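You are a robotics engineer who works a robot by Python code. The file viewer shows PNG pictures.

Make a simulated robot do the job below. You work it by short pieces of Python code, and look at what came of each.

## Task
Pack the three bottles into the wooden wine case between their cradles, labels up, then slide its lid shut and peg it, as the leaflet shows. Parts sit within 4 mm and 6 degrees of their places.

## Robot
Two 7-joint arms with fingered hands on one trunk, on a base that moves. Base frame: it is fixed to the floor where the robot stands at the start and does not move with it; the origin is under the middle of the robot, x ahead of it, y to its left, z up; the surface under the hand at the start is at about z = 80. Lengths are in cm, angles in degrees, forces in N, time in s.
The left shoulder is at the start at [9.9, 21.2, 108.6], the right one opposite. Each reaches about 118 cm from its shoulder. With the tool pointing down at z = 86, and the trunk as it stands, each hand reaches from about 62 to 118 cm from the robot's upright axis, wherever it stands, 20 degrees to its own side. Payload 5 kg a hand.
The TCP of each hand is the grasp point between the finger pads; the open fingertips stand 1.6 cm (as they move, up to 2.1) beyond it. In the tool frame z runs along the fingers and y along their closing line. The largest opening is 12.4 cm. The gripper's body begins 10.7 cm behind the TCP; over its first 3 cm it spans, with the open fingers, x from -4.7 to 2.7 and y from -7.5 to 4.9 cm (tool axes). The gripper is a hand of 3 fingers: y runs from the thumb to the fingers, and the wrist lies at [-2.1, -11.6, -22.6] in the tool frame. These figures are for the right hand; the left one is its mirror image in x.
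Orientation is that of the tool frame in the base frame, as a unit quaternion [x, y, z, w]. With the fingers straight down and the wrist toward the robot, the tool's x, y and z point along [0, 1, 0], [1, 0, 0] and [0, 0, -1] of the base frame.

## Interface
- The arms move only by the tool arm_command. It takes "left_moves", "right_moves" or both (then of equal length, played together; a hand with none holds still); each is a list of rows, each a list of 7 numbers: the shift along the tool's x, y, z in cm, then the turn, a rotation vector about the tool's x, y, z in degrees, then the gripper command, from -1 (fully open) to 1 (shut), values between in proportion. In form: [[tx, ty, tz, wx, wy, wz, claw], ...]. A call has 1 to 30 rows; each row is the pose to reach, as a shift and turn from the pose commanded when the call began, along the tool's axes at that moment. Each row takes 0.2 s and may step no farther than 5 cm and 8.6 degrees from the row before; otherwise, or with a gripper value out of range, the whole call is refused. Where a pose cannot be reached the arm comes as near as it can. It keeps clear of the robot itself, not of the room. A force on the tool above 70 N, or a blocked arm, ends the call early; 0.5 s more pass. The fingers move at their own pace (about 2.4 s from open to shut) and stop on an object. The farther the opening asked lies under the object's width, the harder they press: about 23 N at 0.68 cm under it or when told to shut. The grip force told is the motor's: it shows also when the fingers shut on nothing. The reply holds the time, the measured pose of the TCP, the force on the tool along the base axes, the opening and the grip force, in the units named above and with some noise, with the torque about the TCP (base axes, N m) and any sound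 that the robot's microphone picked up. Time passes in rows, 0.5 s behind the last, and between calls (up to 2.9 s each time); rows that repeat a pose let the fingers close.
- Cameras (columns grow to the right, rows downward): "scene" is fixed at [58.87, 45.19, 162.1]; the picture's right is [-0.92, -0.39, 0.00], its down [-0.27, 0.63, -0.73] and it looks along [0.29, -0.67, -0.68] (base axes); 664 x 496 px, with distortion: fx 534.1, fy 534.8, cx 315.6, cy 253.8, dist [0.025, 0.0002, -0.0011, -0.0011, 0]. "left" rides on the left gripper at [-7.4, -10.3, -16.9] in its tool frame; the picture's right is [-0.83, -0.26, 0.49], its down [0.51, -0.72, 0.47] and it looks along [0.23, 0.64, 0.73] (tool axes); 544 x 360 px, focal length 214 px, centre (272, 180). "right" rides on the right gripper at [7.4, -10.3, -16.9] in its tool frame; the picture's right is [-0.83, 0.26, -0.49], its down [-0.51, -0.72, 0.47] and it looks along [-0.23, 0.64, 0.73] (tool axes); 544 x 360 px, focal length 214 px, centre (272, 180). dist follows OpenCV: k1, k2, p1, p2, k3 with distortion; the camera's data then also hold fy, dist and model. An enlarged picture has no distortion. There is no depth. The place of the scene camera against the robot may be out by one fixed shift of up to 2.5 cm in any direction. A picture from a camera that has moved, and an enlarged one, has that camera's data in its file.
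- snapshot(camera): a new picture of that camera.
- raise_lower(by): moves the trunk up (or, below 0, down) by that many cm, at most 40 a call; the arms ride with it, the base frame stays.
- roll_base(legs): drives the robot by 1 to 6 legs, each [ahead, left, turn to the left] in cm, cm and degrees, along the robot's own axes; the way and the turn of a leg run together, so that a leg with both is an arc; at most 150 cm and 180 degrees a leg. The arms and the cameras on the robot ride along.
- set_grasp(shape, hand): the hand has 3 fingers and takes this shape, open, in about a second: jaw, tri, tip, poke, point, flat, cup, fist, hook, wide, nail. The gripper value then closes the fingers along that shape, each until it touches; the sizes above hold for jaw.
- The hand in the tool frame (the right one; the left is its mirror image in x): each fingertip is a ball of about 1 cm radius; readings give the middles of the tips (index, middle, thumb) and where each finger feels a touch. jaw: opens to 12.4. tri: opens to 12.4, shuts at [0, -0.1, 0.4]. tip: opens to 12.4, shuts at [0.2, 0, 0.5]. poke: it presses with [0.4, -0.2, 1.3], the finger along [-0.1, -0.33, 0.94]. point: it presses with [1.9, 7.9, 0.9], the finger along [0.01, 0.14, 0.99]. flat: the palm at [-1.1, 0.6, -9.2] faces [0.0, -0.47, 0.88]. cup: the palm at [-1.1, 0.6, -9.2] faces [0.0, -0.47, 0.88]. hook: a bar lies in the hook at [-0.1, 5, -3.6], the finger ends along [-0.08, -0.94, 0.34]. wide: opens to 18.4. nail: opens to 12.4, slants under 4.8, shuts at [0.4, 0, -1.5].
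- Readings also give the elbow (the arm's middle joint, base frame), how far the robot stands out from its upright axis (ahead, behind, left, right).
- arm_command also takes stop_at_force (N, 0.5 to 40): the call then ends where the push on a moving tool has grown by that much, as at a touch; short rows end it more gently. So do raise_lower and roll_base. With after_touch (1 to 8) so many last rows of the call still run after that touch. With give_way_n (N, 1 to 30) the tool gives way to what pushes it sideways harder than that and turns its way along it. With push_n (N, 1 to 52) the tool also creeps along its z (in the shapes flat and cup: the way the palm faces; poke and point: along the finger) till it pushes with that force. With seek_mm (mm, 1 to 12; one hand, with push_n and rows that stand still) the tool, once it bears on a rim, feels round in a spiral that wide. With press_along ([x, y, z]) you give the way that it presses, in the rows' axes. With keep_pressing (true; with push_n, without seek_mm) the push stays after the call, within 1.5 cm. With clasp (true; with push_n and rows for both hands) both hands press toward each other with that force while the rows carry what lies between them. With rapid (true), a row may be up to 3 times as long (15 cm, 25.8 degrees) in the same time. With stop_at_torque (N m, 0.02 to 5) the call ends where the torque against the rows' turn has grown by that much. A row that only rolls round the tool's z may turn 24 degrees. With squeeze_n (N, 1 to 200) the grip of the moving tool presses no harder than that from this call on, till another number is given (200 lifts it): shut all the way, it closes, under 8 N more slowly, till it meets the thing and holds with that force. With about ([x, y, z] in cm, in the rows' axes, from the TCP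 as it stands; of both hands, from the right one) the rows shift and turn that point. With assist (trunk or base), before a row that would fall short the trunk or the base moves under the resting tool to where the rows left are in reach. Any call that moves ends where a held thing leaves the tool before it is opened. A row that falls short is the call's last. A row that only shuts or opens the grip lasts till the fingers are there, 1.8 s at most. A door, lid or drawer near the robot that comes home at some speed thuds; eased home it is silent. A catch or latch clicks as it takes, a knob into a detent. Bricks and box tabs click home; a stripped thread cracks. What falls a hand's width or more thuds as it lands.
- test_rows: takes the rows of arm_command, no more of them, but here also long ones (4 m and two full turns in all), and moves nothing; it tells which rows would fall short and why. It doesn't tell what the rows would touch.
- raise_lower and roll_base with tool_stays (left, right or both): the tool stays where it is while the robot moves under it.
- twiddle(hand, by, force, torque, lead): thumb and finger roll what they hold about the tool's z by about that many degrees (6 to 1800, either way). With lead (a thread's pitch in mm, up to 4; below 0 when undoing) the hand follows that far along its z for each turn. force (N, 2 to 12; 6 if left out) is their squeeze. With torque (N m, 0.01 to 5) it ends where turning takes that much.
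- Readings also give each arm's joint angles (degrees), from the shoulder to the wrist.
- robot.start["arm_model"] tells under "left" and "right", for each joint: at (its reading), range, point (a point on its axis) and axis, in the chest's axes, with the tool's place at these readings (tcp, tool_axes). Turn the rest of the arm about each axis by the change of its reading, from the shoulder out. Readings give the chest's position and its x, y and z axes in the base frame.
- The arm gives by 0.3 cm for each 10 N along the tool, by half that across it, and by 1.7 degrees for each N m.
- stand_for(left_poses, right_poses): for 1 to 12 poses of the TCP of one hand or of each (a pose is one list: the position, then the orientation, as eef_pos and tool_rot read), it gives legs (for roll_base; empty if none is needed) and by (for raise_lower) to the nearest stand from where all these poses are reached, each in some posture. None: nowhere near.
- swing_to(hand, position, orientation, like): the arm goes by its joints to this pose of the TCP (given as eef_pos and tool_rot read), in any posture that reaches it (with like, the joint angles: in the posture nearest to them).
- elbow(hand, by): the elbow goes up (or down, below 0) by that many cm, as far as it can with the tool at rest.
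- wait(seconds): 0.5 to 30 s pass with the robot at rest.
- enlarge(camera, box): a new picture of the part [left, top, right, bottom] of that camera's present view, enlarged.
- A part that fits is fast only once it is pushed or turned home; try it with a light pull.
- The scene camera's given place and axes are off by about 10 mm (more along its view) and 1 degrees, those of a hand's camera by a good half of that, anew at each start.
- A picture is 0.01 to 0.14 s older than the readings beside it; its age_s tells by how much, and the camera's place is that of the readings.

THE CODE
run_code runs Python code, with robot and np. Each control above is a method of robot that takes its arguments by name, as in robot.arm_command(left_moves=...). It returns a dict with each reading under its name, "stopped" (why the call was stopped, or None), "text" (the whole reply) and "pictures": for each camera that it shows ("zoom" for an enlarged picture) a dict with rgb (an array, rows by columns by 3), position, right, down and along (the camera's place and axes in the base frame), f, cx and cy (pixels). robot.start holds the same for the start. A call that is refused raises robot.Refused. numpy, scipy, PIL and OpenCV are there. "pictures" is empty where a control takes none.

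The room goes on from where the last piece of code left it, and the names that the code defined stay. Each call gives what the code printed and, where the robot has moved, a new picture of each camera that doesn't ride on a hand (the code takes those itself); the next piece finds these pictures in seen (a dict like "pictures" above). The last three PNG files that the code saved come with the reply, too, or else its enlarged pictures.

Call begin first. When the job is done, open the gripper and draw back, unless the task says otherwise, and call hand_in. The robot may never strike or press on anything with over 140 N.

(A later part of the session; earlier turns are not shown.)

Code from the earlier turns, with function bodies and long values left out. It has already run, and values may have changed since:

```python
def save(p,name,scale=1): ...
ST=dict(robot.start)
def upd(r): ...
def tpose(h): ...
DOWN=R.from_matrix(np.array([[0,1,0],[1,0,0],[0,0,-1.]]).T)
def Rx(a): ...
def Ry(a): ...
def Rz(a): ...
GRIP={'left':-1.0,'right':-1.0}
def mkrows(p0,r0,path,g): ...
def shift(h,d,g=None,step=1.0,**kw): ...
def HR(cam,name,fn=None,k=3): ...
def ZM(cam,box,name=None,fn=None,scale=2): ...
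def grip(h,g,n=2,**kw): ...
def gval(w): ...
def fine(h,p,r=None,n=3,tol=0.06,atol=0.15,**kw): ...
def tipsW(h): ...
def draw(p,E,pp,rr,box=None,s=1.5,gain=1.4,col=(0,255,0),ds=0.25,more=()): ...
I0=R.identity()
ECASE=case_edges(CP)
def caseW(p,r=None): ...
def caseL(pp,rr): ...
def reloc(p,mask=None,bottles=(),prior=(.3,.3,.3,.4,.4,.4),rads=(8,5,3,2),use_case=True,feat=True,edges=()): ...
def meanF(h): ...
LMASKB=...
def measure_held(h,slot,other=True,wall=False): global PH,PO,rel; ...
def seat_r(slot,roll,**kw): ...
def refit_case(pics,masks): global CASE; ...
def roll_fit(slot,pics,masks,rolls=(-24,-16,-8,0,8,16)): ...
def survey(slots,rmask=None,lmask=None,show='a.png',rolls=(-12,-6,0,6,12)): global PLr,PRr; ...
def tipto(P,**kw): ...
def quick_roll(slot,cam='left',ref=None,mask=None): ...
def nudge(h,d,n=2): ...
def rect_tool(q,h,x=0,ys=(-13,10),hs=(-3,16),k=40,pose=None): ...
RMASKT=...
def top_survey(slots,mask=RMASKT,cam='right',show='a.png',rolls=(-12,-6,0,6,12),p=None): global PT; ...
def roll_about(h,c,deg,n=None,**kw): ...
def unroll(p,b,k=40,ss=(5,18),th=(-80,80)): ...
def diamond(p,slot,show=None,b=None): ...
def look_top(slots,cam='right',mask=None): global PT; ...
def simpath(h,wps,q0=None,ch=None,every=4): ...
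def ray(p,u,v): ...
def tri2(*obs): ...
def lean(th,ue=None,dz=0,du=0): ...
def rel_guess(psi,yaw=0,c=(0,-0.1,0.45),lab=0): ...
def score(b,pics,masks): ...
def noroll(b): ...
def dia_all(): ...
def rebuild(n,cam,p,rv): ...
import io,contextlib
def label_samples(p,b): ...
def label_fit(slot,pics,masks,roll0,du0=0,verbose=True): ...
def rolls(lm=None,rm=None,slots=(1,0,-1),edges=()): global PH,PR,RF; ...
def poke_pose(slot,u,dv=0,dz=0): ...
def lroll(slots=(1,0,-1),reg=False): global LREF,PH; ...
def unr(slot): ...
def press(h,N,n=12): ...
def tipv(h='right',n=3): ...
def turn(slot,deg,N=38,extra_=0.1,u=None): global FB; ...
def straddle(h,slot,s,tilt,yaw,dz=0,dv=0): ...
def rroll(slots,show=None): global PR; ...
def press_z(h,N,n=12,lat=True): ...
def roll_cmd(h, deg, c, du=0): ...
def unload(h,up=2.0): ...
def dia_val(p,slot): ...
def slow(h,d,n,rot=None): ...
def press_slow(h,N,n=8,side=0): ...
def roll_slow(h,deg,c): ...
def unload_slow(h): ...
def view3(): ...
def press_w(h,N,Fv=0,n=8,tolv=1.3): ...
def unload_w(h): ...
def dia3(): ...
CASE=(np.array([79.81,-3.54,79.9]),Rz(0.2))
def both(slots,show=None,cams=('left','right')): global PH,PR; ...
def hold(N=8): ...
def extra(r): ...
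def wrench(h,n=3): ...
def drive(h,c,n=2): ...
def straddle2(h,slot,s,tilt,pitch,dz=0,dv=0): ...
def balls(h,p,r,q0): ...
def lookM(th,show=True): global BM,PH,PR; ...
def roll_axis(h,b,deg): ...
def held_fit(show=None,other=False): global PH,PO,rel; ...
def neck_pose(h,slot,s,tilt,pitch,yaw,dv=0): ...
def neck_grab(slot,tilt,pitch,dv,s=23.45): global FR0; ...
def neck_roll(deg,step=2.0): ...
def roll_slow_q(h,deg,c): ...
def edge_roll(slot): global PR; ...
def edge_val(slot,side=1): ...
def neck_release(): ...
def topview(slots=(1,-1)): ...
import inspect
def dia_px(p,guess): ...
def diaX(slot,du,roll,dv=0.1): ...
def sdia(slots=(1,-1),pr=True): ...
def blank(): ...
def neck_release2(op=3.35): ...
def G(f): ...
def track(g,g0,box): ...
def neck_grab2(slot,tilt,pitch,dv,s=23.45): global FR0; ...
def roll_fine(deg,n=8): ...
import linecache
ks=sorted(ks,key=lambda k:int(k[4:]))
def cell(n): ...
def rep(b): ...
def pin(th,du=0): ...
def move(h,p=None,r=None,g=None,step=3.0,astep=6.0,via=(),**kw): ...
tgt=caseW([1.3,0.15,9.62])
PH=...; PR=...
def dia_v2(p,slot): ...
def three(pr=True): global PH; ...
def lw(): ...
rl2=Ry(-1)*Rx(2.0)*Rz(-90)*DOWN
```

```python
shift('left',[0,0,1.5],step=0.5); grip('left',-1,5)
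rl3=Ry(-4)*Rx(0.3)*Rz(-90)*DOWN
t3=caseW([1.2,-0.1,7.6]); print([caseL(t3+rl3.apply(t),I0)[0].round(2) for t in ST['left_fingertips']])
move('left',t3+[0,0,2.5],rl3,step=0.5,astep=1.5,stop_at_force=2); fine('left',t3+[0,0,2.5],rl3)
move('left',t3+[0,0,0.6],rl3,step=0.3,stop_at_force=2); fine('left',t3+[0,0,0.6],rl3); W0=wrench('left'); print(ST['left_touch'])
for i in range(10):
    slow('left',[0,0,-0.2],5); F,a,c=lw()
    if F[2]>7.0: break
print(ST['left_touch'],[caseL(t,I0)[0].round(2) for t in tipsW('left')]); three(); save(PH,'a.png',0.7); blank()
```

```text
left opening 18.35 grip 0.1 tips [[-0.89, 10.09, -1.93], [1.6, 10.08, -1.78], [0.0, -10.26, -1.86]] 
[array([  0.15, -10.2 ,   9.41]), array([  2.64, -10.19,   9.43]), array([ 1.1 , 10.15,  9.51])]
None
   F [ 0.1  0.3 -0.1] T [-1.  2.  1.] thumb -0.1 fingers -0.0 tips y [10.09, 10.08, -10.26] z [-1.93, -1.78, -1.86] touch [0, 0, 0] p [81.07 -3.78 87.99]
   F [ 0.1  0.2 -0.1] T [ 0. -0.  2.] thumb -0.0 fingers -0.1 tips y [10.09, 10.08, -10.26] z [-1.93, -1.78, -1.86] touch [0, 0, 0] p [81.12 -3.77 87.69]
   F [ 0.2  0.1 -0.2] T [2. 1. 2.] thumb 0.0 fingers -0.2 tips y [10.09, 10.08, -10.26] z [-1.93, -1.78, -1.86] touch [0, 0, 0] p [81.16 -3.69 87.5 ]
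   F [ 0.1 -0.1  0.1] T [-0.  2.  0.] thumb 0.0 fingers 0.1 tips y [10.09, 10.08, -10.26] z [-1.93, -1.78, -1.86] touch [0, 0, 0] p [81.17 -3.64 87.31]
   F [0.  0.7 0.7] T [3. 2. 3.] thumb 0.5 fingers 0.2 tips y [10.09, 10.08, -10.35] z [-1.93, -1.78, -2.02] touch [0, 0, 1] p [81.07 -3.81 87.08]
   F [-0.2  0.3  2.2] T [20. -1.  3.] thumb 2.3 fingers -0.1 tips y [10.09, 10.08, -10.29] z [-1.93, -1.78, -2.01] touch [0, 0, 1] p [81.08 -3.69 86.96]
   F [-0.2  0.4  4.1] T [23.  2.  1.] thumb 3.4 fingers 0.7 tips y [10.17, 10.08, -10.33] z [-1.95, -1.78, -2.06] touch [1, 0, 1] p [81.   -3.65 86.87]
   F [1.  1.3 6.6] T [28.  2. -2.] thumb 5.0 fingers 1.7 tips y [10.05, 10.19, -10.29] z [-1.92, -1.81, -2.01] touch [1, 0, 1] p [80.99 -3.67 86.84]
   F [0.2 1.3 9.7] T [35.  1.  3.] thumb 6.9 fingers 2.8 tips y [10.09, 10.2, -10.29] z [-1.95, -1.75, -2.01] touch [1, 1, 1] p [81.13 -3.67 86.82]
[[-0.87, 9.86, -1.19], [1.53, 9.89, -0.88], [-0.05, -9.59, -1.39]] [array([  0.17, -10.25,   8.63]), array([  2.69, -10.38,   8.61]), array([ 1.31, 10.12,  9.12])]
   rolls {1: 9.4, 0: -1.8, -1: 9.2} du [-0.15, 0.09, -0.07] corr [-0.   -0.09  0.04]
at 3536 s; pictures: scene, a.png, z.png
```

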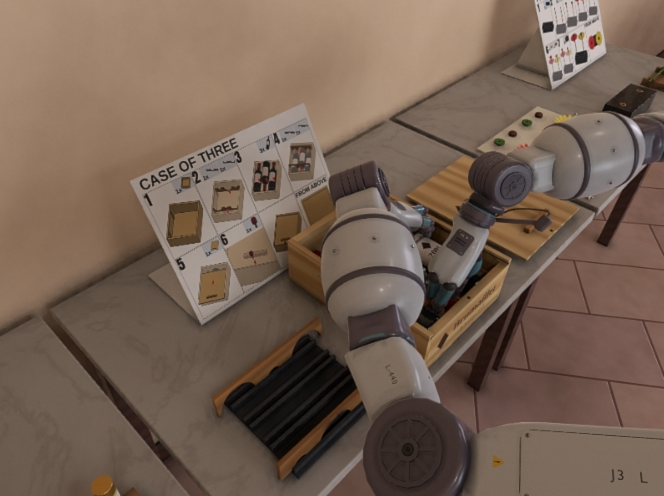

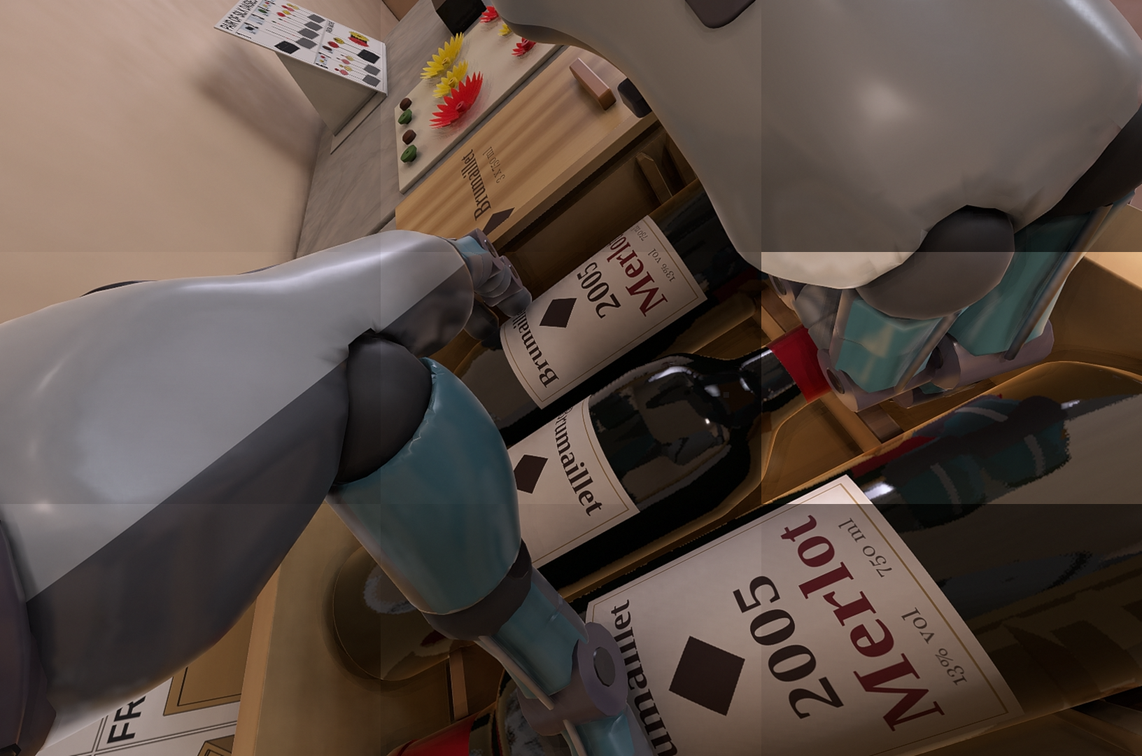

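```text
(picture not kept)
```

```python
def lmove(d=(0,0,0),ang=0,c=None,n=8):
    p0,r0=tpose('left'); c=p0 if c is None else np.array(c,float); d=np.array(d,float)
    ts=list(0.5-0.5*np.cos(np.pi*np.arange(1,n+1)/n))+[1]
    rows=mkrows(p0,r0,[(c+Rx(ang*t).apply(p0-c)+d*t,Rx(ang*t)*r0) for t in ts],GRIP['left'])
    r=upd(robot.arm_command(left_moves=rows)); extra(r)
CR=caseW([1.2,0,-12.0])
lmove([0,0,-0.25],0.6); lw()
lmove([0,0,-0.15],0.3); lw(); three()
for i in range(4):
    lmove(ang=0.45,c=CR); F,a,c=lw(); o=three()
    if min(o[1] or 9,o[-1] or 9)<3: break
print(ST['left_touch']); blank()
```

```text
   F [-1.5  1.9 13.2] T [15.  3.  5.] thumb 7.4 fingers 5.8 tips y [10.06, 10.24, -10.41] z [-1.97, -1.8, -1.97] touch [1, 1, 1] p [81.14 -3.73 86.64]
   F [-1.5  0.6 15.2] T [ 7.  3. -1.] thumb 8.0 fingers 7.2 tips y [10.1, 10.2, -10.34] z [-1.86, -1.76, -1.98] touch [1, 1, 1] p [81.12 -3.63 86.72]
   rolls {1: 9.4, 0: None, -1: 8.9} du [-0.14, None, -0.06] corr [ 0.02 -0.1   0.1 ]
   F [ 0.7  4.1 16.9] T [-15.  11.   3.] thumb 7.3 fingers 9.6 tips y [10.09, 10.22, -10.34] z [-1.92, -1.81, -1.98] touch [1, 1, 1] p [81.05 -3.82 86.78]
   rolls {1: 6.4, 0: -2.6, -1: 5.8} du [-0.22, 0.0, -0.15] corr [ 0.02 -0.14  0.02]
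   F [-1.5  6.8 16.4] T [-37.   2.  -2.] thumb 5.5 fingers 10.8 tips y [10.09, 10.09, -10.34] z [-1.92, -1.76, -1.98] touch [1, 1, 1] p [81.11 -3.88 86.79]
   rolls {1: 6.4, 0: -2.1, -1: 5.9} du [-0.21, 0.05, -0.09] corr [ 0.02 -0.09  0.02]
   F [-1.8  9.9 16.4] T [-54.  -2.  -4.] thumb 4.3 fingers 12.1 tips y [10.13, 10.22, -10.35] z [-1.87, -1.79, -1.93] touch [1, 1, 1] p [81.1  -3.88 86.8 ]
   rolls {1: 5.2, 0: -2.3, -1: 5.8} du [-0.2, 0.06, -0.09] corr [ 0.04 -0.11  0.02]
   F [-2.5 13.7 17.4] T [-81.  -2.  -9.] thumb 2.9 fingers 14.5 tips y [10.24, 10.08, -10.35] z [-2.04, -1.81, -1.93] touch [1, 1, 1] p [81.11 -3.9  86.78]
   rolls {1: 5.1, 0: -2.9, -1: 4.9} du [-0.18, 0.05, -0.09] corr [ 0.05 -0.16  0.  ]
[[-0.88, 9.9, -1.29], [1.59, 11.8, -4.04], [-0.07, -9.68, -1.37]]
at 3560 s; pictures: scene, z.png
```

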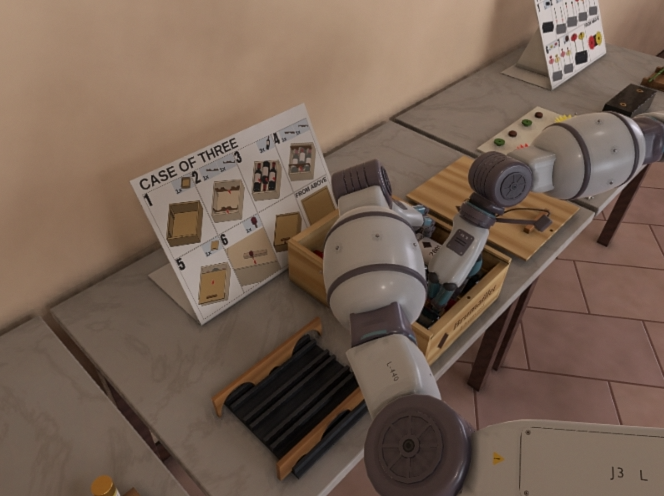

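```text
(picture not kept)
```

```python
lmove(ang=-1.35,c=CR,n=12); lw(); three()
lmove([0,0,0.8],n=12); lw(); lmove([0,0,0.6],n=4); lw(); three()
rl3=Ry(-4)*Rx(-0.85)*Rz(-90)*DOWN; t3=caseW([1.2,0.55,7.0]); print([caseL(t3+rl3.apply(t),I0)[0].round(2) for t in ST['left_fingertips']])
move('left',t3+[0,0,1.0],rl3,step=0.3,astep=1,stop_at_force=2); fine('left',t3+[0,0,0.7],rl3); W0=wrench('left'); print(ST['left_touch'])
for i in range(10):
    slow('left',[0,0,-0.2],5); F,a,c=lw()
    if F[2]>5.0: break
print(ST['left_touch']); three(); blank()
```

```text
F [-1.5  3.3 16.8] T [-13.   6.   0.] thumb 7.4 fingers 9.4 tips y [10.17, 10.23, -10.31] z [-1.98, -1.98, -2.08] touch [1, 1, 1] p [81.18 -3.73 86.84]
   rolls {1: 8.2, 0: -1.5, -1: 6.7} du [-0.13, 0.13, -0.03] corr [ 0.01 -0.08  0.05]
   F [0.4 1.1 4. ] T [-14.   6.   1.] thumb 1.1 fingers 2.9 tips y [10.08, 10.08, -10.37] z [-1.9, -1.89, -2.0] touch [1, 0, 1] p [81.16 -3.81 86.8 ]
   F [ 0.2  1.5 -0.7] T [0. 1. 5.] thumb -0.4 fingers -0.3 tips y [10.08, 10.06, -10.31] z [-1.9, -1.87, -1.85] touch [0, 1, 0] p [81.14 -3.86 87.25]
   rolls {1: 8.4, 0: -2.6, -1: 8.5} du [-0.18, 0.13, -0.08] corr [-0.01 -0.12  0.06]
[array([ 0.18, -9.5 ,  8.99]), array([ 2.6 , -9.49,  9.12]), array([ 1.1 , 10.89,  8.69])]
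None
   F [ 0.3  0.1 -0.1] T [-2.  1.  1.] thumb -0.1 fingers 0.1 tips y [10.08, 10.22, -10.31] z [-1.9, -2.0, -1.85] touch [0, 0, 0] p [81.05 -2.95 87.39]
   F [0.3 0.2 0.1] T [-2.  2.  1.] thumb -0.1 fingers 0.2 tips y [10.08, 10.22, -10.31] z [-1.9, -2.0, -1.85] touch [0, 0, 0] p [81.3  -2.93 87.25]
   F [0.2 0.2 0.6] T [-2.  2.  1.] thumb 0.2 fingers 0.4 tips y [10.08, 10.22, -10.31] z [-1.9, -2.0, -1.85] touch [0, 0, 0] p [81.26 -2.81 87.03]
   F [0.  0.7 1.4] T [4. 1. 0.] thumb 0.9 fingers 0.5 tips y [10.14, 10.2, -10.27] z [-1.93, -1.84, -2.07] touch [1, 0, 1] p [81.25 -2.92 86.86]
   F [-0.5  0.8  3.3] T [-3.  3.  3.] thumb 1.5 fingers 1.9 tips y [10.14, 10.2, -10.32] z [-1.93, -1.84, -2.01] touch [1, 0, 1] p [81.27 -2.95 86.81]
   F [-0.9  0.9  6.8] T [7. 2. 2.] thumb 3.8 fingers 3.0 tips y [10.12, 10.11, -10.32] z [-1.92, -1.79, -2.01] touch [1, 1, 1] p [81.28 -2.97 86.67]
[[-0.95, 9.89, -1.2], [1.52, 9.87, -1.03], [-0.06, -9.46, -1.45]]
   rolls {1: 9.1, 0: -2.0, -1: 9.0} du [-0.16, 0.06, -0.07] corr [ 0.   -0.07  0.14]
at 3599 s; pictures: scene, z.png
```

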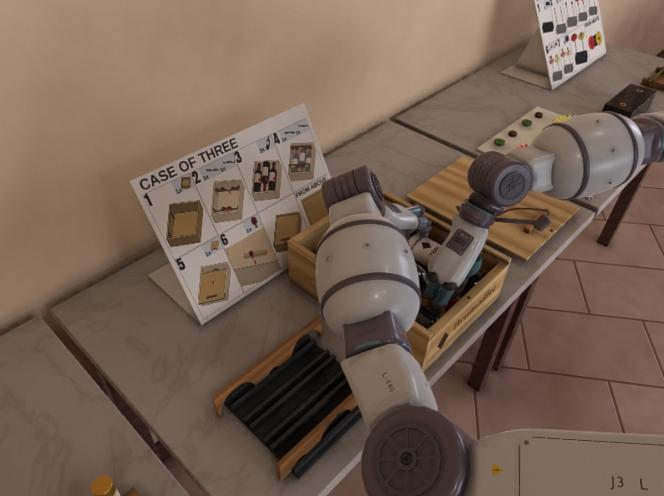

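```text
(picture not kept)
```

```python
def lw():
    w=wrench('left',2); F=w[0]-W0[0]; T=w[1]-W0[1]
    Tx=T[0]+F[1]*1.2; a=(F[2]+Tx/9.7)/2; tc=ST['left_touch'] or [None]*3
    wall=any(t is not None and abs(t[1])>10.9 for t in tc)
    print('   F',F.round(1),'thumb %.1f fingers %.1f'%(a,F[2]-a),'tips y',[round(t[1],2) for t in ST['left_fingertips']],'touch',[int(t is not None) for t in tc],'WALL' if wall else '','p',w[2].round(2),'rx %.1f'%np.degrees(np.arcsin(tpose('left')[1].apply([0,0,1])[1]))); return F,a,F[2]-a,wall
def balance(F,a,c,Na,Nc):
    # small correction toward the wanted loads
    dz=-np.clip((Na+Nc-a-c)*0.025,-.25,.25); ang=np.clip(((a-Na)-(c-Nc))*0.16,-.6,.6); return np.array([np.clip(F[0]*0.03,-.1,.1),0,dz]),ang
for i in range(4):
    d,ang=balance(F,a,c,10,10); lmove(d,ang,n=6); F,a,c,wall=lw()
    if a+c>18.5: break
o=three()
for i in range(6):
    d,ang=balance(F,a,c,10,10)
    lmove(d*0.6+[0,-0.17,0.02],0.5+ang*0.6,n=8); F,a,c,wall=lw(); o=three()
    if wall or F[1]>13 or min(o[1] or 9,o[-1] or 9)<1.5: break
print(ST['left_touch']); blank()
```

```text
F [-0.7  0.8 11.5] thumb 6.1 fingers 5.4 tips y [10.08, 10.21, -10.44] touch [1, 1, 1]  p [81.31 -2.85 86.68] rx -0.8
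   F [ 0.7  0.9 15.3] thumb 8.3 fingers 7.0 tips y [10.18, 10.22, -10.24] touch [1, 1, 1]  p [81.28 -2.83 86.68] rx -0.8
   F [-0.5  1.7 17. ] thumb 8.2 fingers 8.7 tips y [10.15, 10.23, -10.35] touch [1, 1, 1]  p [81.2  -2.99 86.71] rx -0.8
   F [ 1.3  2.1 17.2] thumb 8.3 fingers 8.9 tips y [10.11, 10.24, -10.35] touch [1, 1, 1]  p [81.23 -2.89 86.72] rx -0.8
   rolls {1: 8.7, 0: -3.2, -1: 8.8} du [-0.18, 0.01, -0.07] corr [ 0.04 -0.07  0.04]
   F [ 0.8  2.9 16. ] thumb 6.9 fingers 9.1 tips y [10.08, 10.14, -10.32] touch [1, 1, 1]  p [81.33 -3.13 86.68] rx -0.6
   rolls {1: 6.9, 0: -3.2, -1: 8.2} du [-0.21, 0.02, -0.09] corr [-0.07 -0.08  0.04]
   F [ 0.2  5.3 18.1] thumb 7.7 fingers 10.4 tips y [10.12, 10.17, -10.32] touch [1, 1, 1]  p [81.25 -3.14 86.65] rx -0.5
   rolls {1: 7.2, 0: -1.6, -1: 5.8} du [-0.18, 0.06, -0.05] corr [ 0.01 -0.05  0.1 ]
   F [-0.8  7.6 18.6] thumb 8.3 fingers 10.3 tips y [10.09, 10.19, -10.4] touch [1, 1, 1]  p [81.37 -3.17 86.75] rx -0.2
   rolls {1: 7.7, 0: -0.6, -1: 5.9} du [-0.1, 0.13, 0.01] corr [-0.02 -0.04  0.08]
   F [-0.8 11.2 20.4] thumb 8.6 fingers 11.8 tips y [10.09, 10.19, -10.35] touch [1, 1, 1]  p [81.39 -3.21 86.76] rx 0.2
   rolls {1: 7.2, 0: -0.4, -1: 5.9} du [-0.08, 0.14, 0.02] corr [-0.01 -0.04  0.02]
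   F [-1.  12.2 17.2] thumb 7.5 fingers 9.7 tips y [10.22, 10.2, -10.35] touch [1, 1, 1]  p [81.29 -3.36 86.7 ] rx 0.3
   rolls {1: 3.7, 0: -3.2, -1: 4.3} du [-0.18, 0.06, -0.06] corr [ 0.03 -0.1   0.06]
   F [ 0.8 14.4 19.3] thumb 8.2 fingers 11.2 tips y [10.12, 10.2, -10.25] touch [1, 1, 1]  p [81.3  -3.56 86.68] rx 0.4
   rolls {1: 2.9, 0: -3.6, -1: 3.7} du [-0.2, 0.04, -0.08] corr [-0.02 -0.07  0.02]
[[-0.93, 9.97, -1.33], [1.53, 9.8, -1.08], [-0.13, -9.94, -1.27]]
at 3630 s; pictures: scene, z.png
```

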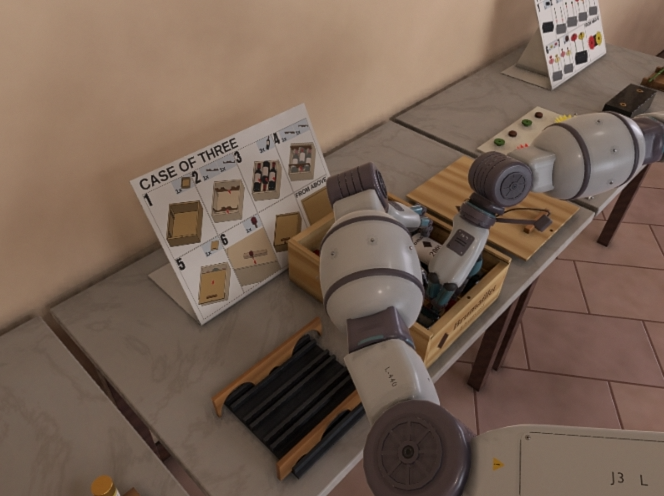

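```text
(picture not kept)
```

```python
print(wrench('right'))
for d in (3,3,-3):
    roll_fine(d,6); print(d,wrench('right',1)); F,a,c,wall=lw(); o=three()
    if F[1]<10 or wall: break
blank()
```

```text
(array([-1.35, -2.04,  0.03]), array([ 1.93,  3.27, -5.  ]), array([67.67, -3.24, 84.69]))
3 (array([-1.3 , -3.21, -0.04]), array([16.35,  2.17, -8.  ]), array([67.65, -3.07, 84.9 ]))
   F [ 0.5 13.5 20.5] thumb 9.2 fingers 11.3 tips y [10.2, 10.06, -10.43] touch [1, 1, 1]  p [81.33 -3.63 86.68] rx 0.5
   rolls {1: 3.0, 0: -2.7, -1: 3.7} du [-0.21, 0.04, -0.07] corr [-0.04 -0.06  0.04]
3 (array([ 0.29, -4.93, -0.01]), array([30.64,  1.38, -5.  ]), array([67.52, -3.34, 84.94]))
   F [ 0.6 13.8 20.6] thumb 9.8 fingers 10.8 tips y [10.12, 10.21, -10.29] touch [1, 1, 1]  p [81.33 -3.61 86.69] rx 0.8
   rolls {1: 2.2, 0: -1.8, -1: 3.2} du [-0.2, 0.08, -0.07] corr [-0.02 -0.1   0.03]
-3 (array([-3.85, -0.44,  0.22]), array([ -3.89,   1.68, -10.  ]), array([67.75, -3.37, 84.78]))
   F [ 0.9 11.5 20.1] thumb 9.3 fingers 10.8 tips y [10.13, 10.17, -10.29] touch [1, 1, 1]  p [81.32 -3.67 86.7 ] rx 0.7
   rolls {1: 2.1, 0: -3.0, -1: 3.1} du [-0.2, 0.07, -0.07] corr [-0.04 -0.07  0.05]
at 3643 s; pictures: scene, z.png
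```

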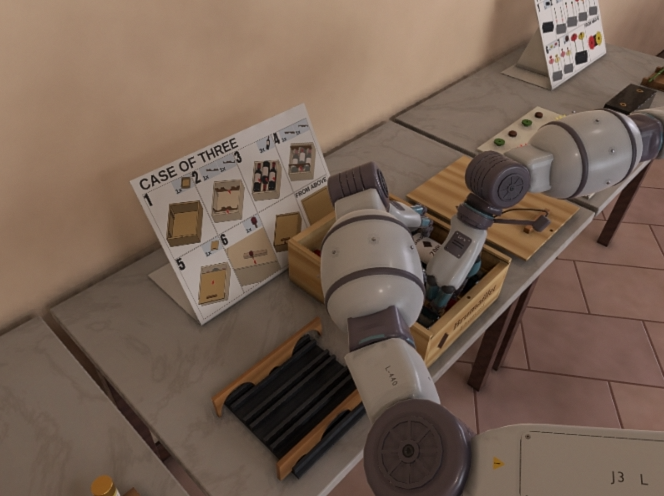

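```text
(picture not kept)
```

```python
def full3(show=False):
    global PH,PR
    pr=(.2,.2,.2,.15,.15,.15)
    with contextlib.redirect_stdout(io.StringIO()): PH=reloc(HR('left','Lx'),[LMASKB],rads=(6,4,3,2),feat=False,prior=pr); PR=reloc(HR('right','Rx'),[RMASKT],rads=(6,4,3,2),feat=False,prior=pr)
    print('corr',(PH['tool_true'][0]-PH['tool'][0]).round(2),(PR['tool_true'][0]-PR['tool'][0]).round(2)); out={}
    for s in (1,0,-1):
        d=dia_v2(PH,s); d2=dia_v2(PR,s); print('  dia',s,d if d is None else d.round(2),d2 if d2 is None else d2.round(2))
        if d is None: d=d2
        if d is None: continue
        out[s]=label_fit(s,[PH],[[LMASKB]],d[1],d[0])[0]
        if s!=1: out[s]=label_fit(s,[PH,PR],[[LMASKB],[RMASKT]],d[1],d[0])[0]
    return out
o=full3(); draw(PH,ECASE,*CASE,s=0.7).save('a.png'); draw(PR,ECASE,*CASE,s=0.7).save('b.png'); blank()
```

```text
corr [-0.04 -0.08  0.05] [ 0.   -0.31  0.2 ]
  dia 1 [-0.19  4.62  2.37] None
  slot  1 du -0.13 | dv body -0.03 neck -0.03 | dz body -0.18 neck -0.11 | roll 4.8 [54] med 0.10
  dia 0 [ 0.07 -1.79  2.14] [ 0.37 -2.9   2.39]
  slot  0 du 0.17 | dv body 0.09 neck -0.06 | dz body -0.06 neck -0.13 | roll -3.9 [36] med 0.12
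  slot  0 du 0.11 | dv body -0.05 neck 0.02 | dz body -0.03 neck 0.02 | roll -2.3 [36, 34] med 0.08
  dia -1 [-0.07  5.64  2.27] None
  slot -1 du -0.02 | dv body -0.07 neck 0.02 | dz body -0.16 neck -0.20 | roll 2.8 [56] med 0.15
  slot -1 du -0.03 | dv body -0.04 neck 0.06 | dz body -0.06 neck -0.15 | roll 3.4 [56, 23] med 0.26
at 3643 s; pictures: a.png, b.png, z.png
```

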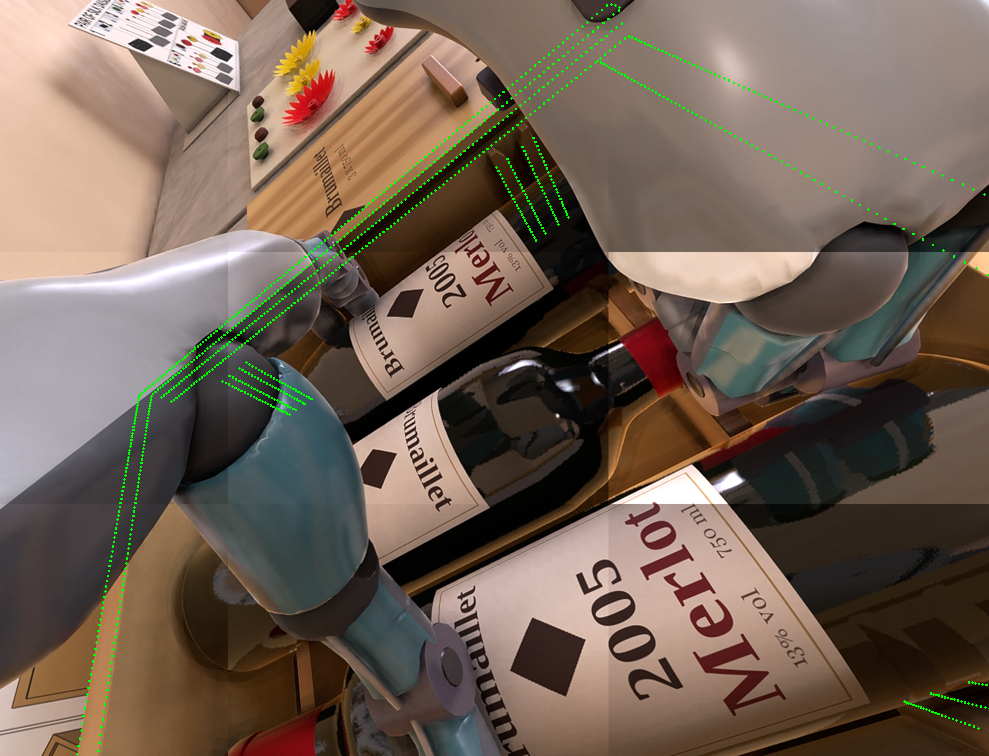

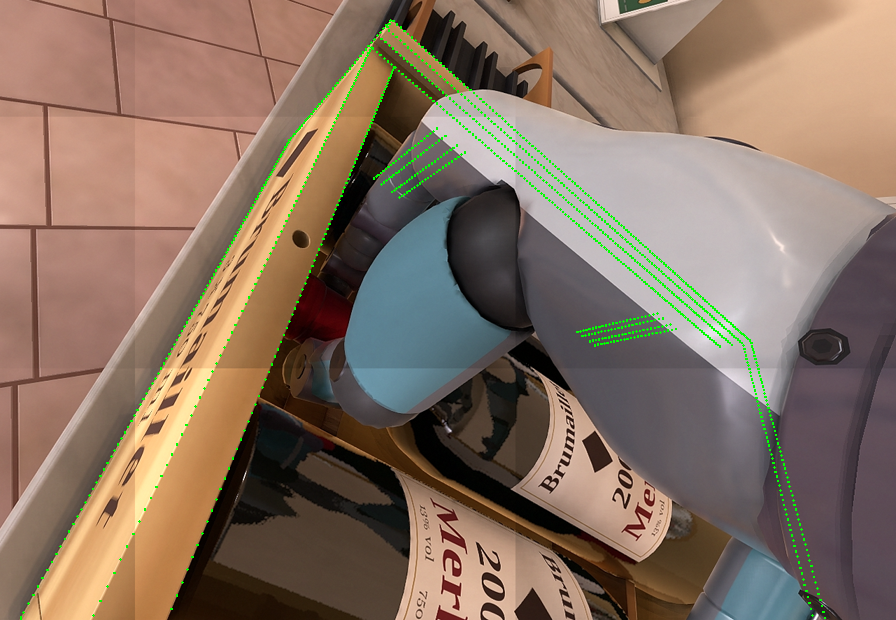

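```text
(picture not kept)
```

```python
print(ST['right_touch'],tpose('right')[1].apply([0,0,1]))
for i in range(4):
    d,ang=balance(F,a,c,11,11); Fp=F[1]
    lmove(d*0.6+[0,-0.1,0.0],0.3+ang*0.6,n=8); F,a,c,wall=lw(); o=three()
    if wall or F[1]>17 or F[1]<Fp-2 or min(o[1] or 9,o[-1] or 9)<0: break
print(ST['left_touch']); blank()
```

```text
[[0.22, 1.22, 0.25], None, [0.04, -1.4, 0.18]] [ 0.06 -0.08 -0.99]
   F [ 0.8 13.6 20.8] thumb 10.3 fingers 10.5 tips y [10.06, 10.19, -10.29] touch [1, 1, 1]  p [81.26 -3.71 86.72] rx 0.9
   rolls {1: 2.4, 0: -2.2, -1: 3.2} du [-0.22, 0.06, -0.07] corr [ 0.02 -0.01  0.01]
   F [ 0.2 13.9 20.8] thumb 9.0 fingers 11.8 tips y [10.1, 10.18, -10.29] touch [1, 1, 1]  p [81.26 -3.76 86.74] rx 1.1
   rolls {1: 2.4, 0: -2.2, -1: 2.9} du [-0.21, 0.07, -0.07] corr [ 0.02 -0.01  0.03]
   F [ 0.2 14.6 21. ] thumb 9.0 fingers 11.9 tips y [10.24, 10.21, -10.29] touch [1, 1, 1]  p [81.34 -3.73 86.74] rx 1.1
   rolls {1: 2.5, 0: -1.8, -1: 2.9} du [-0.23, 0.06, -0.06] corr [-0.06 -0.04 -0.03]
   F [ 0.5 13.3 20. ] thumb 10.6 fingers 9.4 tips y [10.12, 10.1, -10.47] touch [1, 1, 1] WALL p [81.3  -3.96 86.66] rx 2.0
   rolls {1: -1.9, 0: -4.1, -1: -3.6} du [-0.17, 0.09, -0.07] corr [ 0.01 -0.12 -0.02]
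[[-0.92, 9.89, -1.31], [1.59, 11.72, -4.08], [-0.12, -10.1, -1.23]]
at 3656 s; pictures: scene, z.png
```

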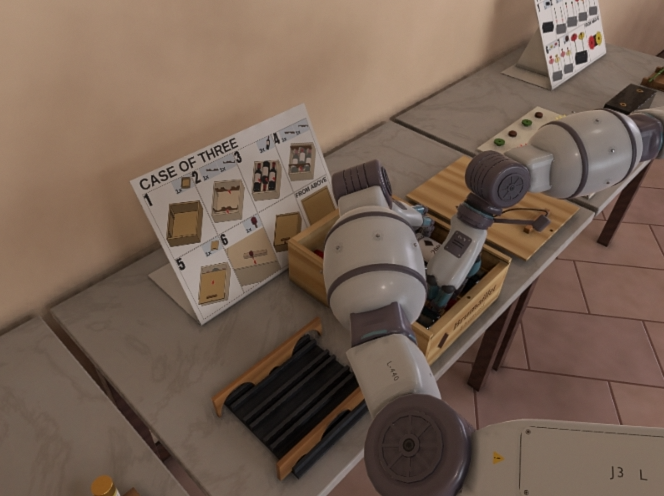

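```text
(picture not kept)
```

```python
o=full3(); print(wrench('right',2))
for i in range(8):
    d,ang=balance(F,a,c,8,8)
    lmove(d*0.5+[0,0.13,0.0],-0.2+ang*0.4,n=8); F,a,c,wall=lw(); o=three()
    if F[1]<2.5: break
print(ST['left_touch']); o=full3(); blank()
```

```text
corr [ 0.01 -0.13 -0.02] [-0.02 -0.28  0.17]
  dia 1 [-0.17  0.56  2.39] None
  slot  1 du -0.12 | dv body 0.02 neck -0.02 | dz body -0.16 neck -0.07 | roll 0.4 [47] med 0.20
  dia 0 [ 0.09 -2.99  2.11] [ 0.43 -3.86  2.38]
  slot  0 du 0.21 | dv body 0.05 neck -0.09 | dz body -0.07 neck -0.11 | roll -4.2 [38] med 0.10
  slot  0 du 0.14 | dv body -0.04 neck -0.01 | dz body -0.07 neck 0.06 | roll -3.2 [39, 32] med 0.10
  dia -1 [-0.06 -1.08  2.28] None
  slot -1 du -0.02 | dv body -0.08 neck 0.04 | dz body -0.13 neck -0.20 | roll -3.7 [55] med 0.09
  slot -1 du -0.02 | dv body -0.05 neck 0.09 | dz body -0.06 neck -0.18 | roll -3.5 [54, 18] med 0.18
(array([-1.92, -2.73, -0.18]), array([ 1.3 , -0.56, -3.  ]), array([67.83, -3.46, 84.82]))
   F [-0.1  9.2 19. ] thumb 10.9 fingers 8.0 tips y [10.12, 10.09, -10.33] touch [1, 1, 1] WALL p [81.32 -3.96 86.7 ] rx 2.0
   rolls {1: -2.3, 0: -2.9, -1: -3.5} du [-0.2, 0.1, -0.03] corr [ 0.   -0.06 -0.01]
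   F [ 0.2  7.5 19.1] thumb 11.2 fingers 7.9 tips y [10.03, 10.11, -10.3] touch [1, 1, 1] WALL p [81.35 -3.9  86.61] rx 2.4
   rolls {1: -2.7, 0: -2.7, -1: -3.6} du [-0.18, 0.1, -0.05] corr [-0.02 -0.12  0.05]
   F [ 1.6  2.9 16.7] thumb 10.5 fingers 6.1 tips y [10.03, 10.13, -10.3] touch [1, 1, 1] WALL p [81.33 -3.88 86.62] rx 2.3
   rolls {1: -2.8, 0: -2.2, -1: -3.7} du [-0.19, 0.11, -0.05] corr [-0.04 -0.13  0.05]
   F [ 1.   1.4 16.6] thumb 9.9 fingers 6.7 tips y [10.03, 10.26, -10.45] touch [1, 1, 1] WALL p [81.25 -3.97 86.6 ] rx 2.0
   rolls {1: -1.6, 0: -1.1, -1: -3.1} du [-0.23, 0.12, -0.04] corr [ 0.06 -0.03  0.06]
[[-0.85, 9.63, -1.28], [1.57, 11.74, -4.1], [-0.15, -10.14, -1.34]]
corr [ 0.07 -0.06  0.05] [ 0.09 -0.18  0.11]
  dia 1 [-0.21  0.56  2.37] None
  slot  1 du -0.15 | dv body -0.04 neck 0.04 | dz body -0.20 neck -0.15 | roll 0.5 [51] med 0.11
  dia 0 [ 0.12 -0.28  2.04] [ 0.42 -1.16  2.43]
  slot  0 du 0.24 | dv body -0.05 neck 0.01 | dz body -0.08 neck -0.11 | roll -1.5 [39] med 0.13
  slot  0 du 0.19 | dv body -0.13 neck -0.09 | dz body 0.01 neck 0.09 | roll 1.2 [36, 47] med 0.26
  dia -1 [-0.05 -0.7   2.19] None
  slot -1 du 0.00 | dv body 0.05 neck 0.06 | dz body -0.13 neck -0.18 | roll -4.8 [55] med 0.09
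  slot -1 du 0.01 | dv body 0.07 neck 0.13 | dz body -0.01 neck -0.13 | roll -4.2 [54, 23] med 0.29
at 3672 s; pictures: scene, z.png
```

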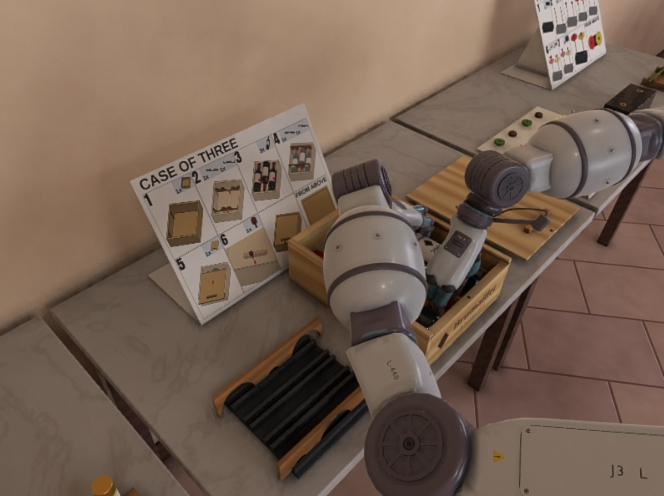

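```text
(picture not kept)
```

```python
d,ang=balance(F,a,c,6,7)
lmove(d*0.5+[0,0.12,0.03],-0.25,n=8); F,a,c,wall=lw(); o=three()
d,ang=balance(F,a,c,5,6)
lmove(d*0.5+[0,0.06,0.03],-0.2,n=8); F,a,c,wall=lw(); o=three()
print(wrench('right',2))
slow('right',[-0.12,-0.04,0.03],6); print(wrench('right',2),ST['right_touch'],tpose('right')[1].apply([0,0,1])); o=full3(); blank()
```

```text
F [ 0.8 -0.5 15.8] thumb 9.5 fingers 6.3 tips y [10.12, 10.19, -10.3] touch [1, 1, 1] WALL p [81.34 -3.87 86.64] rx 2.2
   rolls {1: -1.7, 0: -1.1, -1: -3.0} du [-0.21, 0.12, -0.04] corr [-0.05 -0.09  0.04]
   F [ 1.8 -2.2 14.6] thumb 9.7 fingers 4.8 tips y [10.12, 10.22, -10.3] touch [1, 1, 1]  p [81.31 -3.83 86.65] rx 2.0
   rolls {1: -0.8, 0: -1.0, -1: -3.0} du [-0.22, 0.13, -0.05] corr [-0.05 -0.1   0.04]
(array([-1.17, -0.08, -0.11]), array([ 0.37, -0.93, -3.  ]), array([67.78, -3.52, 84.74]))
(array([ 2.33, -0.16,  0.21]), array([ 2.41, -0.66, -5.  ]), array([67.67, -3.46, 84.77])) [[0.14, 1.34, 0.3], None, [-0.03, -1.26, 0.18]] [ 0.06 -0.08 -0.99]
corr [ 0.07 -0.08  0.03] [ 0.08 -0.25  0.1 ]
  dia 1 [-0.26  2.2   2.39] None
  slot  1 du -0.22 | dv body 0.00 neck 0.15 | dz body -0.14 neck -0.13 | roll 1.0 [52] med 0.08
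  dia 0 [0.06 1.07 2.07] [ 0.32 -1.02  2.34]
  slot  0 du 0.16 | dv body 0.11 neck 0.03 | dz body -0.07 neck -0.11 | roll -1.7 [38] med 0.10
  slot  0 du 0.17 | dv body -0.10 neck -0.11 | dz body -0.03 neck -0.01 | roll 2.1 [34, 40] med 0.21
  dia -1 [-0.07  0.08  2.17] None
  slot -1 du -0.03 | dv body 0.07 neck 0.15 | dz body -0.12 neck -0.19 | roll -4.6 [55] med 0.10
  slot -1 du -0.04 | dv body 0.10 neck 0.19 | dz body 0.01 neck -0.19 | roll -4.1 [54, 23] med 0.32
at 3683 s; pictures: scene, z.png
```

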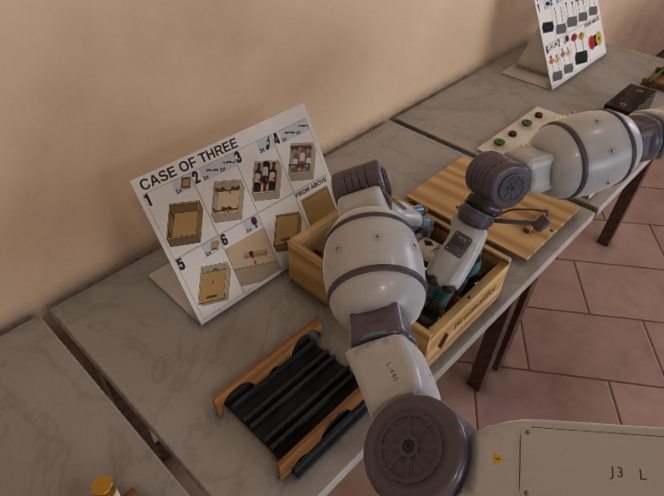

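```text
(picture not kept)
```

```python
slow('right',[-0.06,0,0],4); print(wrench('right',1))
for sq in (12,6,2):
    grip('right',1,3,squeeze_n=sq); print(meanF('right'),ST['right_touch']); three()
grip('right',gval(3.1),4); print(meanF('right'),ST['right_touch']); three()
p0,r0=tpose('right'); move('right',p0+[0,0,3],r0,step=0.5,stop_at_force=3); print(ST['right_touch']); three()
move('right',p0+[-0.5,0,9],r0,step=1.5,stop_at_force=3); F,a,c,wall=lw(); three(); blank()
```

```text
(array([1.85, 0.14, 0.11]), array([ 2.6 , -1.12, -3.  ]), array([67.61, -3.59, 84.63]))
right opening 1.8 grip 12.1 tips [[0.19, 1.92, 0.62], [-1.34, -0.36, -7.09], [0.05, -2.11, 0.31]] 
[ 1.33 -0.7   0.27] [[0.18, 1.36, 0.25], None, [-0.04, -1.26, 0.19]]
   rolls {1: 0.9, 0: 0.9, -1: -2.1} du [-0.28, -0.01, -0.08] corr [ 0.05 -0.03  0.05]
right opening 1.87 grip 6.2 tips [[0.23, 2.01, 0.42], [-1.34, -0.36, -7.09], [-0.04, -2.06, 0.41]] 
[ 1.8  -1.94  0.16] [[0.2, 1.25, 0.27], None, [0.02, -1.35, 0.21]]
   rolls {1: -0.3, 0: -0.9, -1: -2.5} du [-0.25, -0.03, -0.09] corr [ 0.07 -0.12  0.03]
right opening 1.96 grip 1.9 tips [[0.23, 2.01, 0.42], [-1.32, -0.38, -6.38], [0.04, -2.32, 0.41]] 
[ 1.04 -0.62  0.27] [[0.14, 1.24, 0.23], None, [-0.03, -1.42, 0.09]]
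   rolls {1: 1.3, 0: -0.3, -1: -1.4} du [-0.29, -0.06, -0.09] corr [ 0.04 -0.08  0.02]
right opening 3.12 grip 0.1 tips [[0.14, 2.5, 0.53], [-1.19, -0.5, -6.12], [-0.01, -2.51, 0.28]] 
[-1.11 -7.4   2.1 ] [[0.39, 4.72, -1.97], None, [0.1, -4.83, -1.31]]
   rolls {1: 2.6, 0: -5.0, -1: -4.2} du [-0.22, -0.04, -0.07] corr [-0.06 -0.12  0.06]
None
   rolls {1: 0.0, 0: -7.0, -1: -5.1} du [-0.27, -0.07, -0.12] corr [-0.01 -0.13 -0.04]
   F [-0.1 -0.  14.7] thumb 9.4 fingers 5.3 tips y [10.04, 10.08, -10.39] touch [1, 1, 1]  p [81.21 -3.79 86.68] rx 1.9
   rolls {1: 1.8, 0: -7.2, -1: -4.7} du [-0.29, -0.08, -0.12] corr [-0.   -0.05 -0.05]
at 3712 s; pictures: scene, z.png
```

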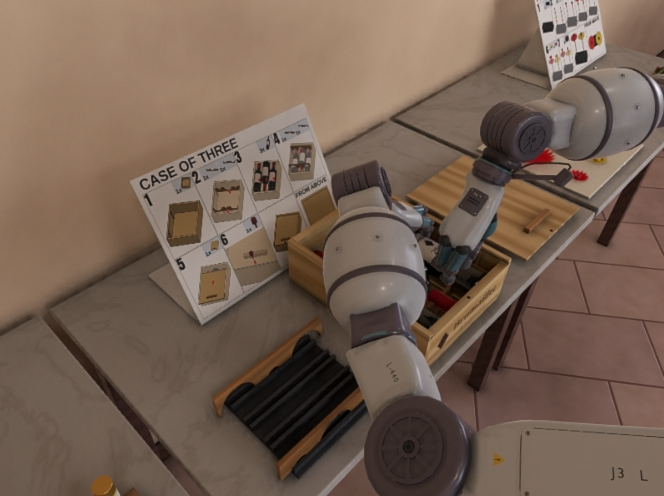

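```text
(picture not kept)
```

```python
for i in range(6):
    d,ang=balance(F,a,c,0,0)
    lmove([d[0],np.clip(F[1]*0.04,-.08,.08),0.2],ang*0.5,n=6); F,a,c,wall=lw(); three()
    if F[2]<1: break
lmove([0,0.15,0.8],n=6); lw(); three()
shift('left',[0,0,8],step=1.0,stop_at_force=3); three(); blank()
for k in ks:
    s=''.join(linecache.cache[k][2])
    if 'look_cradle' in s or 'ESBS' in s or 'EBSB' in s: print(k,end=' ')
```

```text
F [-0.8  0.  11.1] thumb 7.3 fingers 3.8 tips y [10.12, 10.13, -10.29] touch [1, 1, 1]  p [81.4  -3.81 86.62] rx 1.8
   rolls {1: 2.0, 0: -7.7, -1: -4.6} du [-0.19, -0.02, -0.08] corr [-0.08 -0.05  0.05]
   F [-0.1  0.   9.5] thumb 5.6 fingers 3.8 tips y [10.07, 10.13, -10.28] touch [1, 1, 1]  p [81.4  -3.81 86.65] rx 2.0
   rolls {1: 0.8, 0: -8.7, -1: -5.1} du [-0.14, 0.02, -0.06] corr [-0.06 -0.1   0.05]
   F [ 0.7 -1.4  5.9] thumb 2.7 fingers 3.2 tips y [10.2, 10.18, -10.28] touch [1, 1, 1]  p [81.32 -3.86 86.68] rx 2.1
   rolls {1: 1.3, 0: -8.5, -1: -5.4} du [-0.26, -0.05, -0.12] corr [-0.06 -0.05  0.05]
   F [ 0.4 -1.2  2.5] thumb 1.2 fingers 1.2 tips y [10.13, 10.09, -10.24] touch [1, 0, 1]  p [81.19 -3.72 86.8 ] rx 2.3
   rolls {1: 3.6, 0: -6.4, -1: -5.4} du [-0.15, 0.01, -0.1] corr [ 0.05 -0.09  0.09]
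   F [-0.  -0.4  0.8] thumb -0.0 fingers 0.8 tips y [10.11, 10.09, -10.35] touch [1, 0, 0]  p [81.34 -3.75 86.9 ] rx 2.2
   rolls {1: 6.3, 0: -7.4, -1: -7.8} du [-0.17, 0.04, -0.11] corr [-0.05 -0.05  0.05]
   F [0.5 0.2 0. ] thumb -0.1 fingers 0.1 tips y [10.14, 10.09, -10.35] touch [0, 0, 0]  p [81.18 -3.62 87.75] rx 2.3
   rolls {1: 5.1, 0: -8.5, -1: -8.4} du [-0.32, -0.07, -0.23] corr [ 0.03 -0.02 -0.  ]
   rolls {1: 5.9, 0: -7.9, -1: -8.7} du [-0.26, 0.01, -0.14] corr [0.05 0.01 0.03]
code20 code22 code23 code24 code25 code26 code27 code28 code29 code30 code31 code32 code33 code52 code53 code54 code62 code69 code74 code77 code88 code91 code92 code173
at 3742 s; pictures: scene, z.png
```

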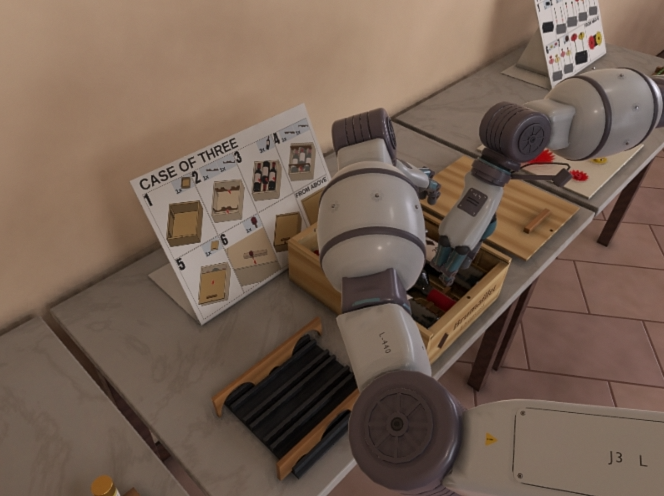

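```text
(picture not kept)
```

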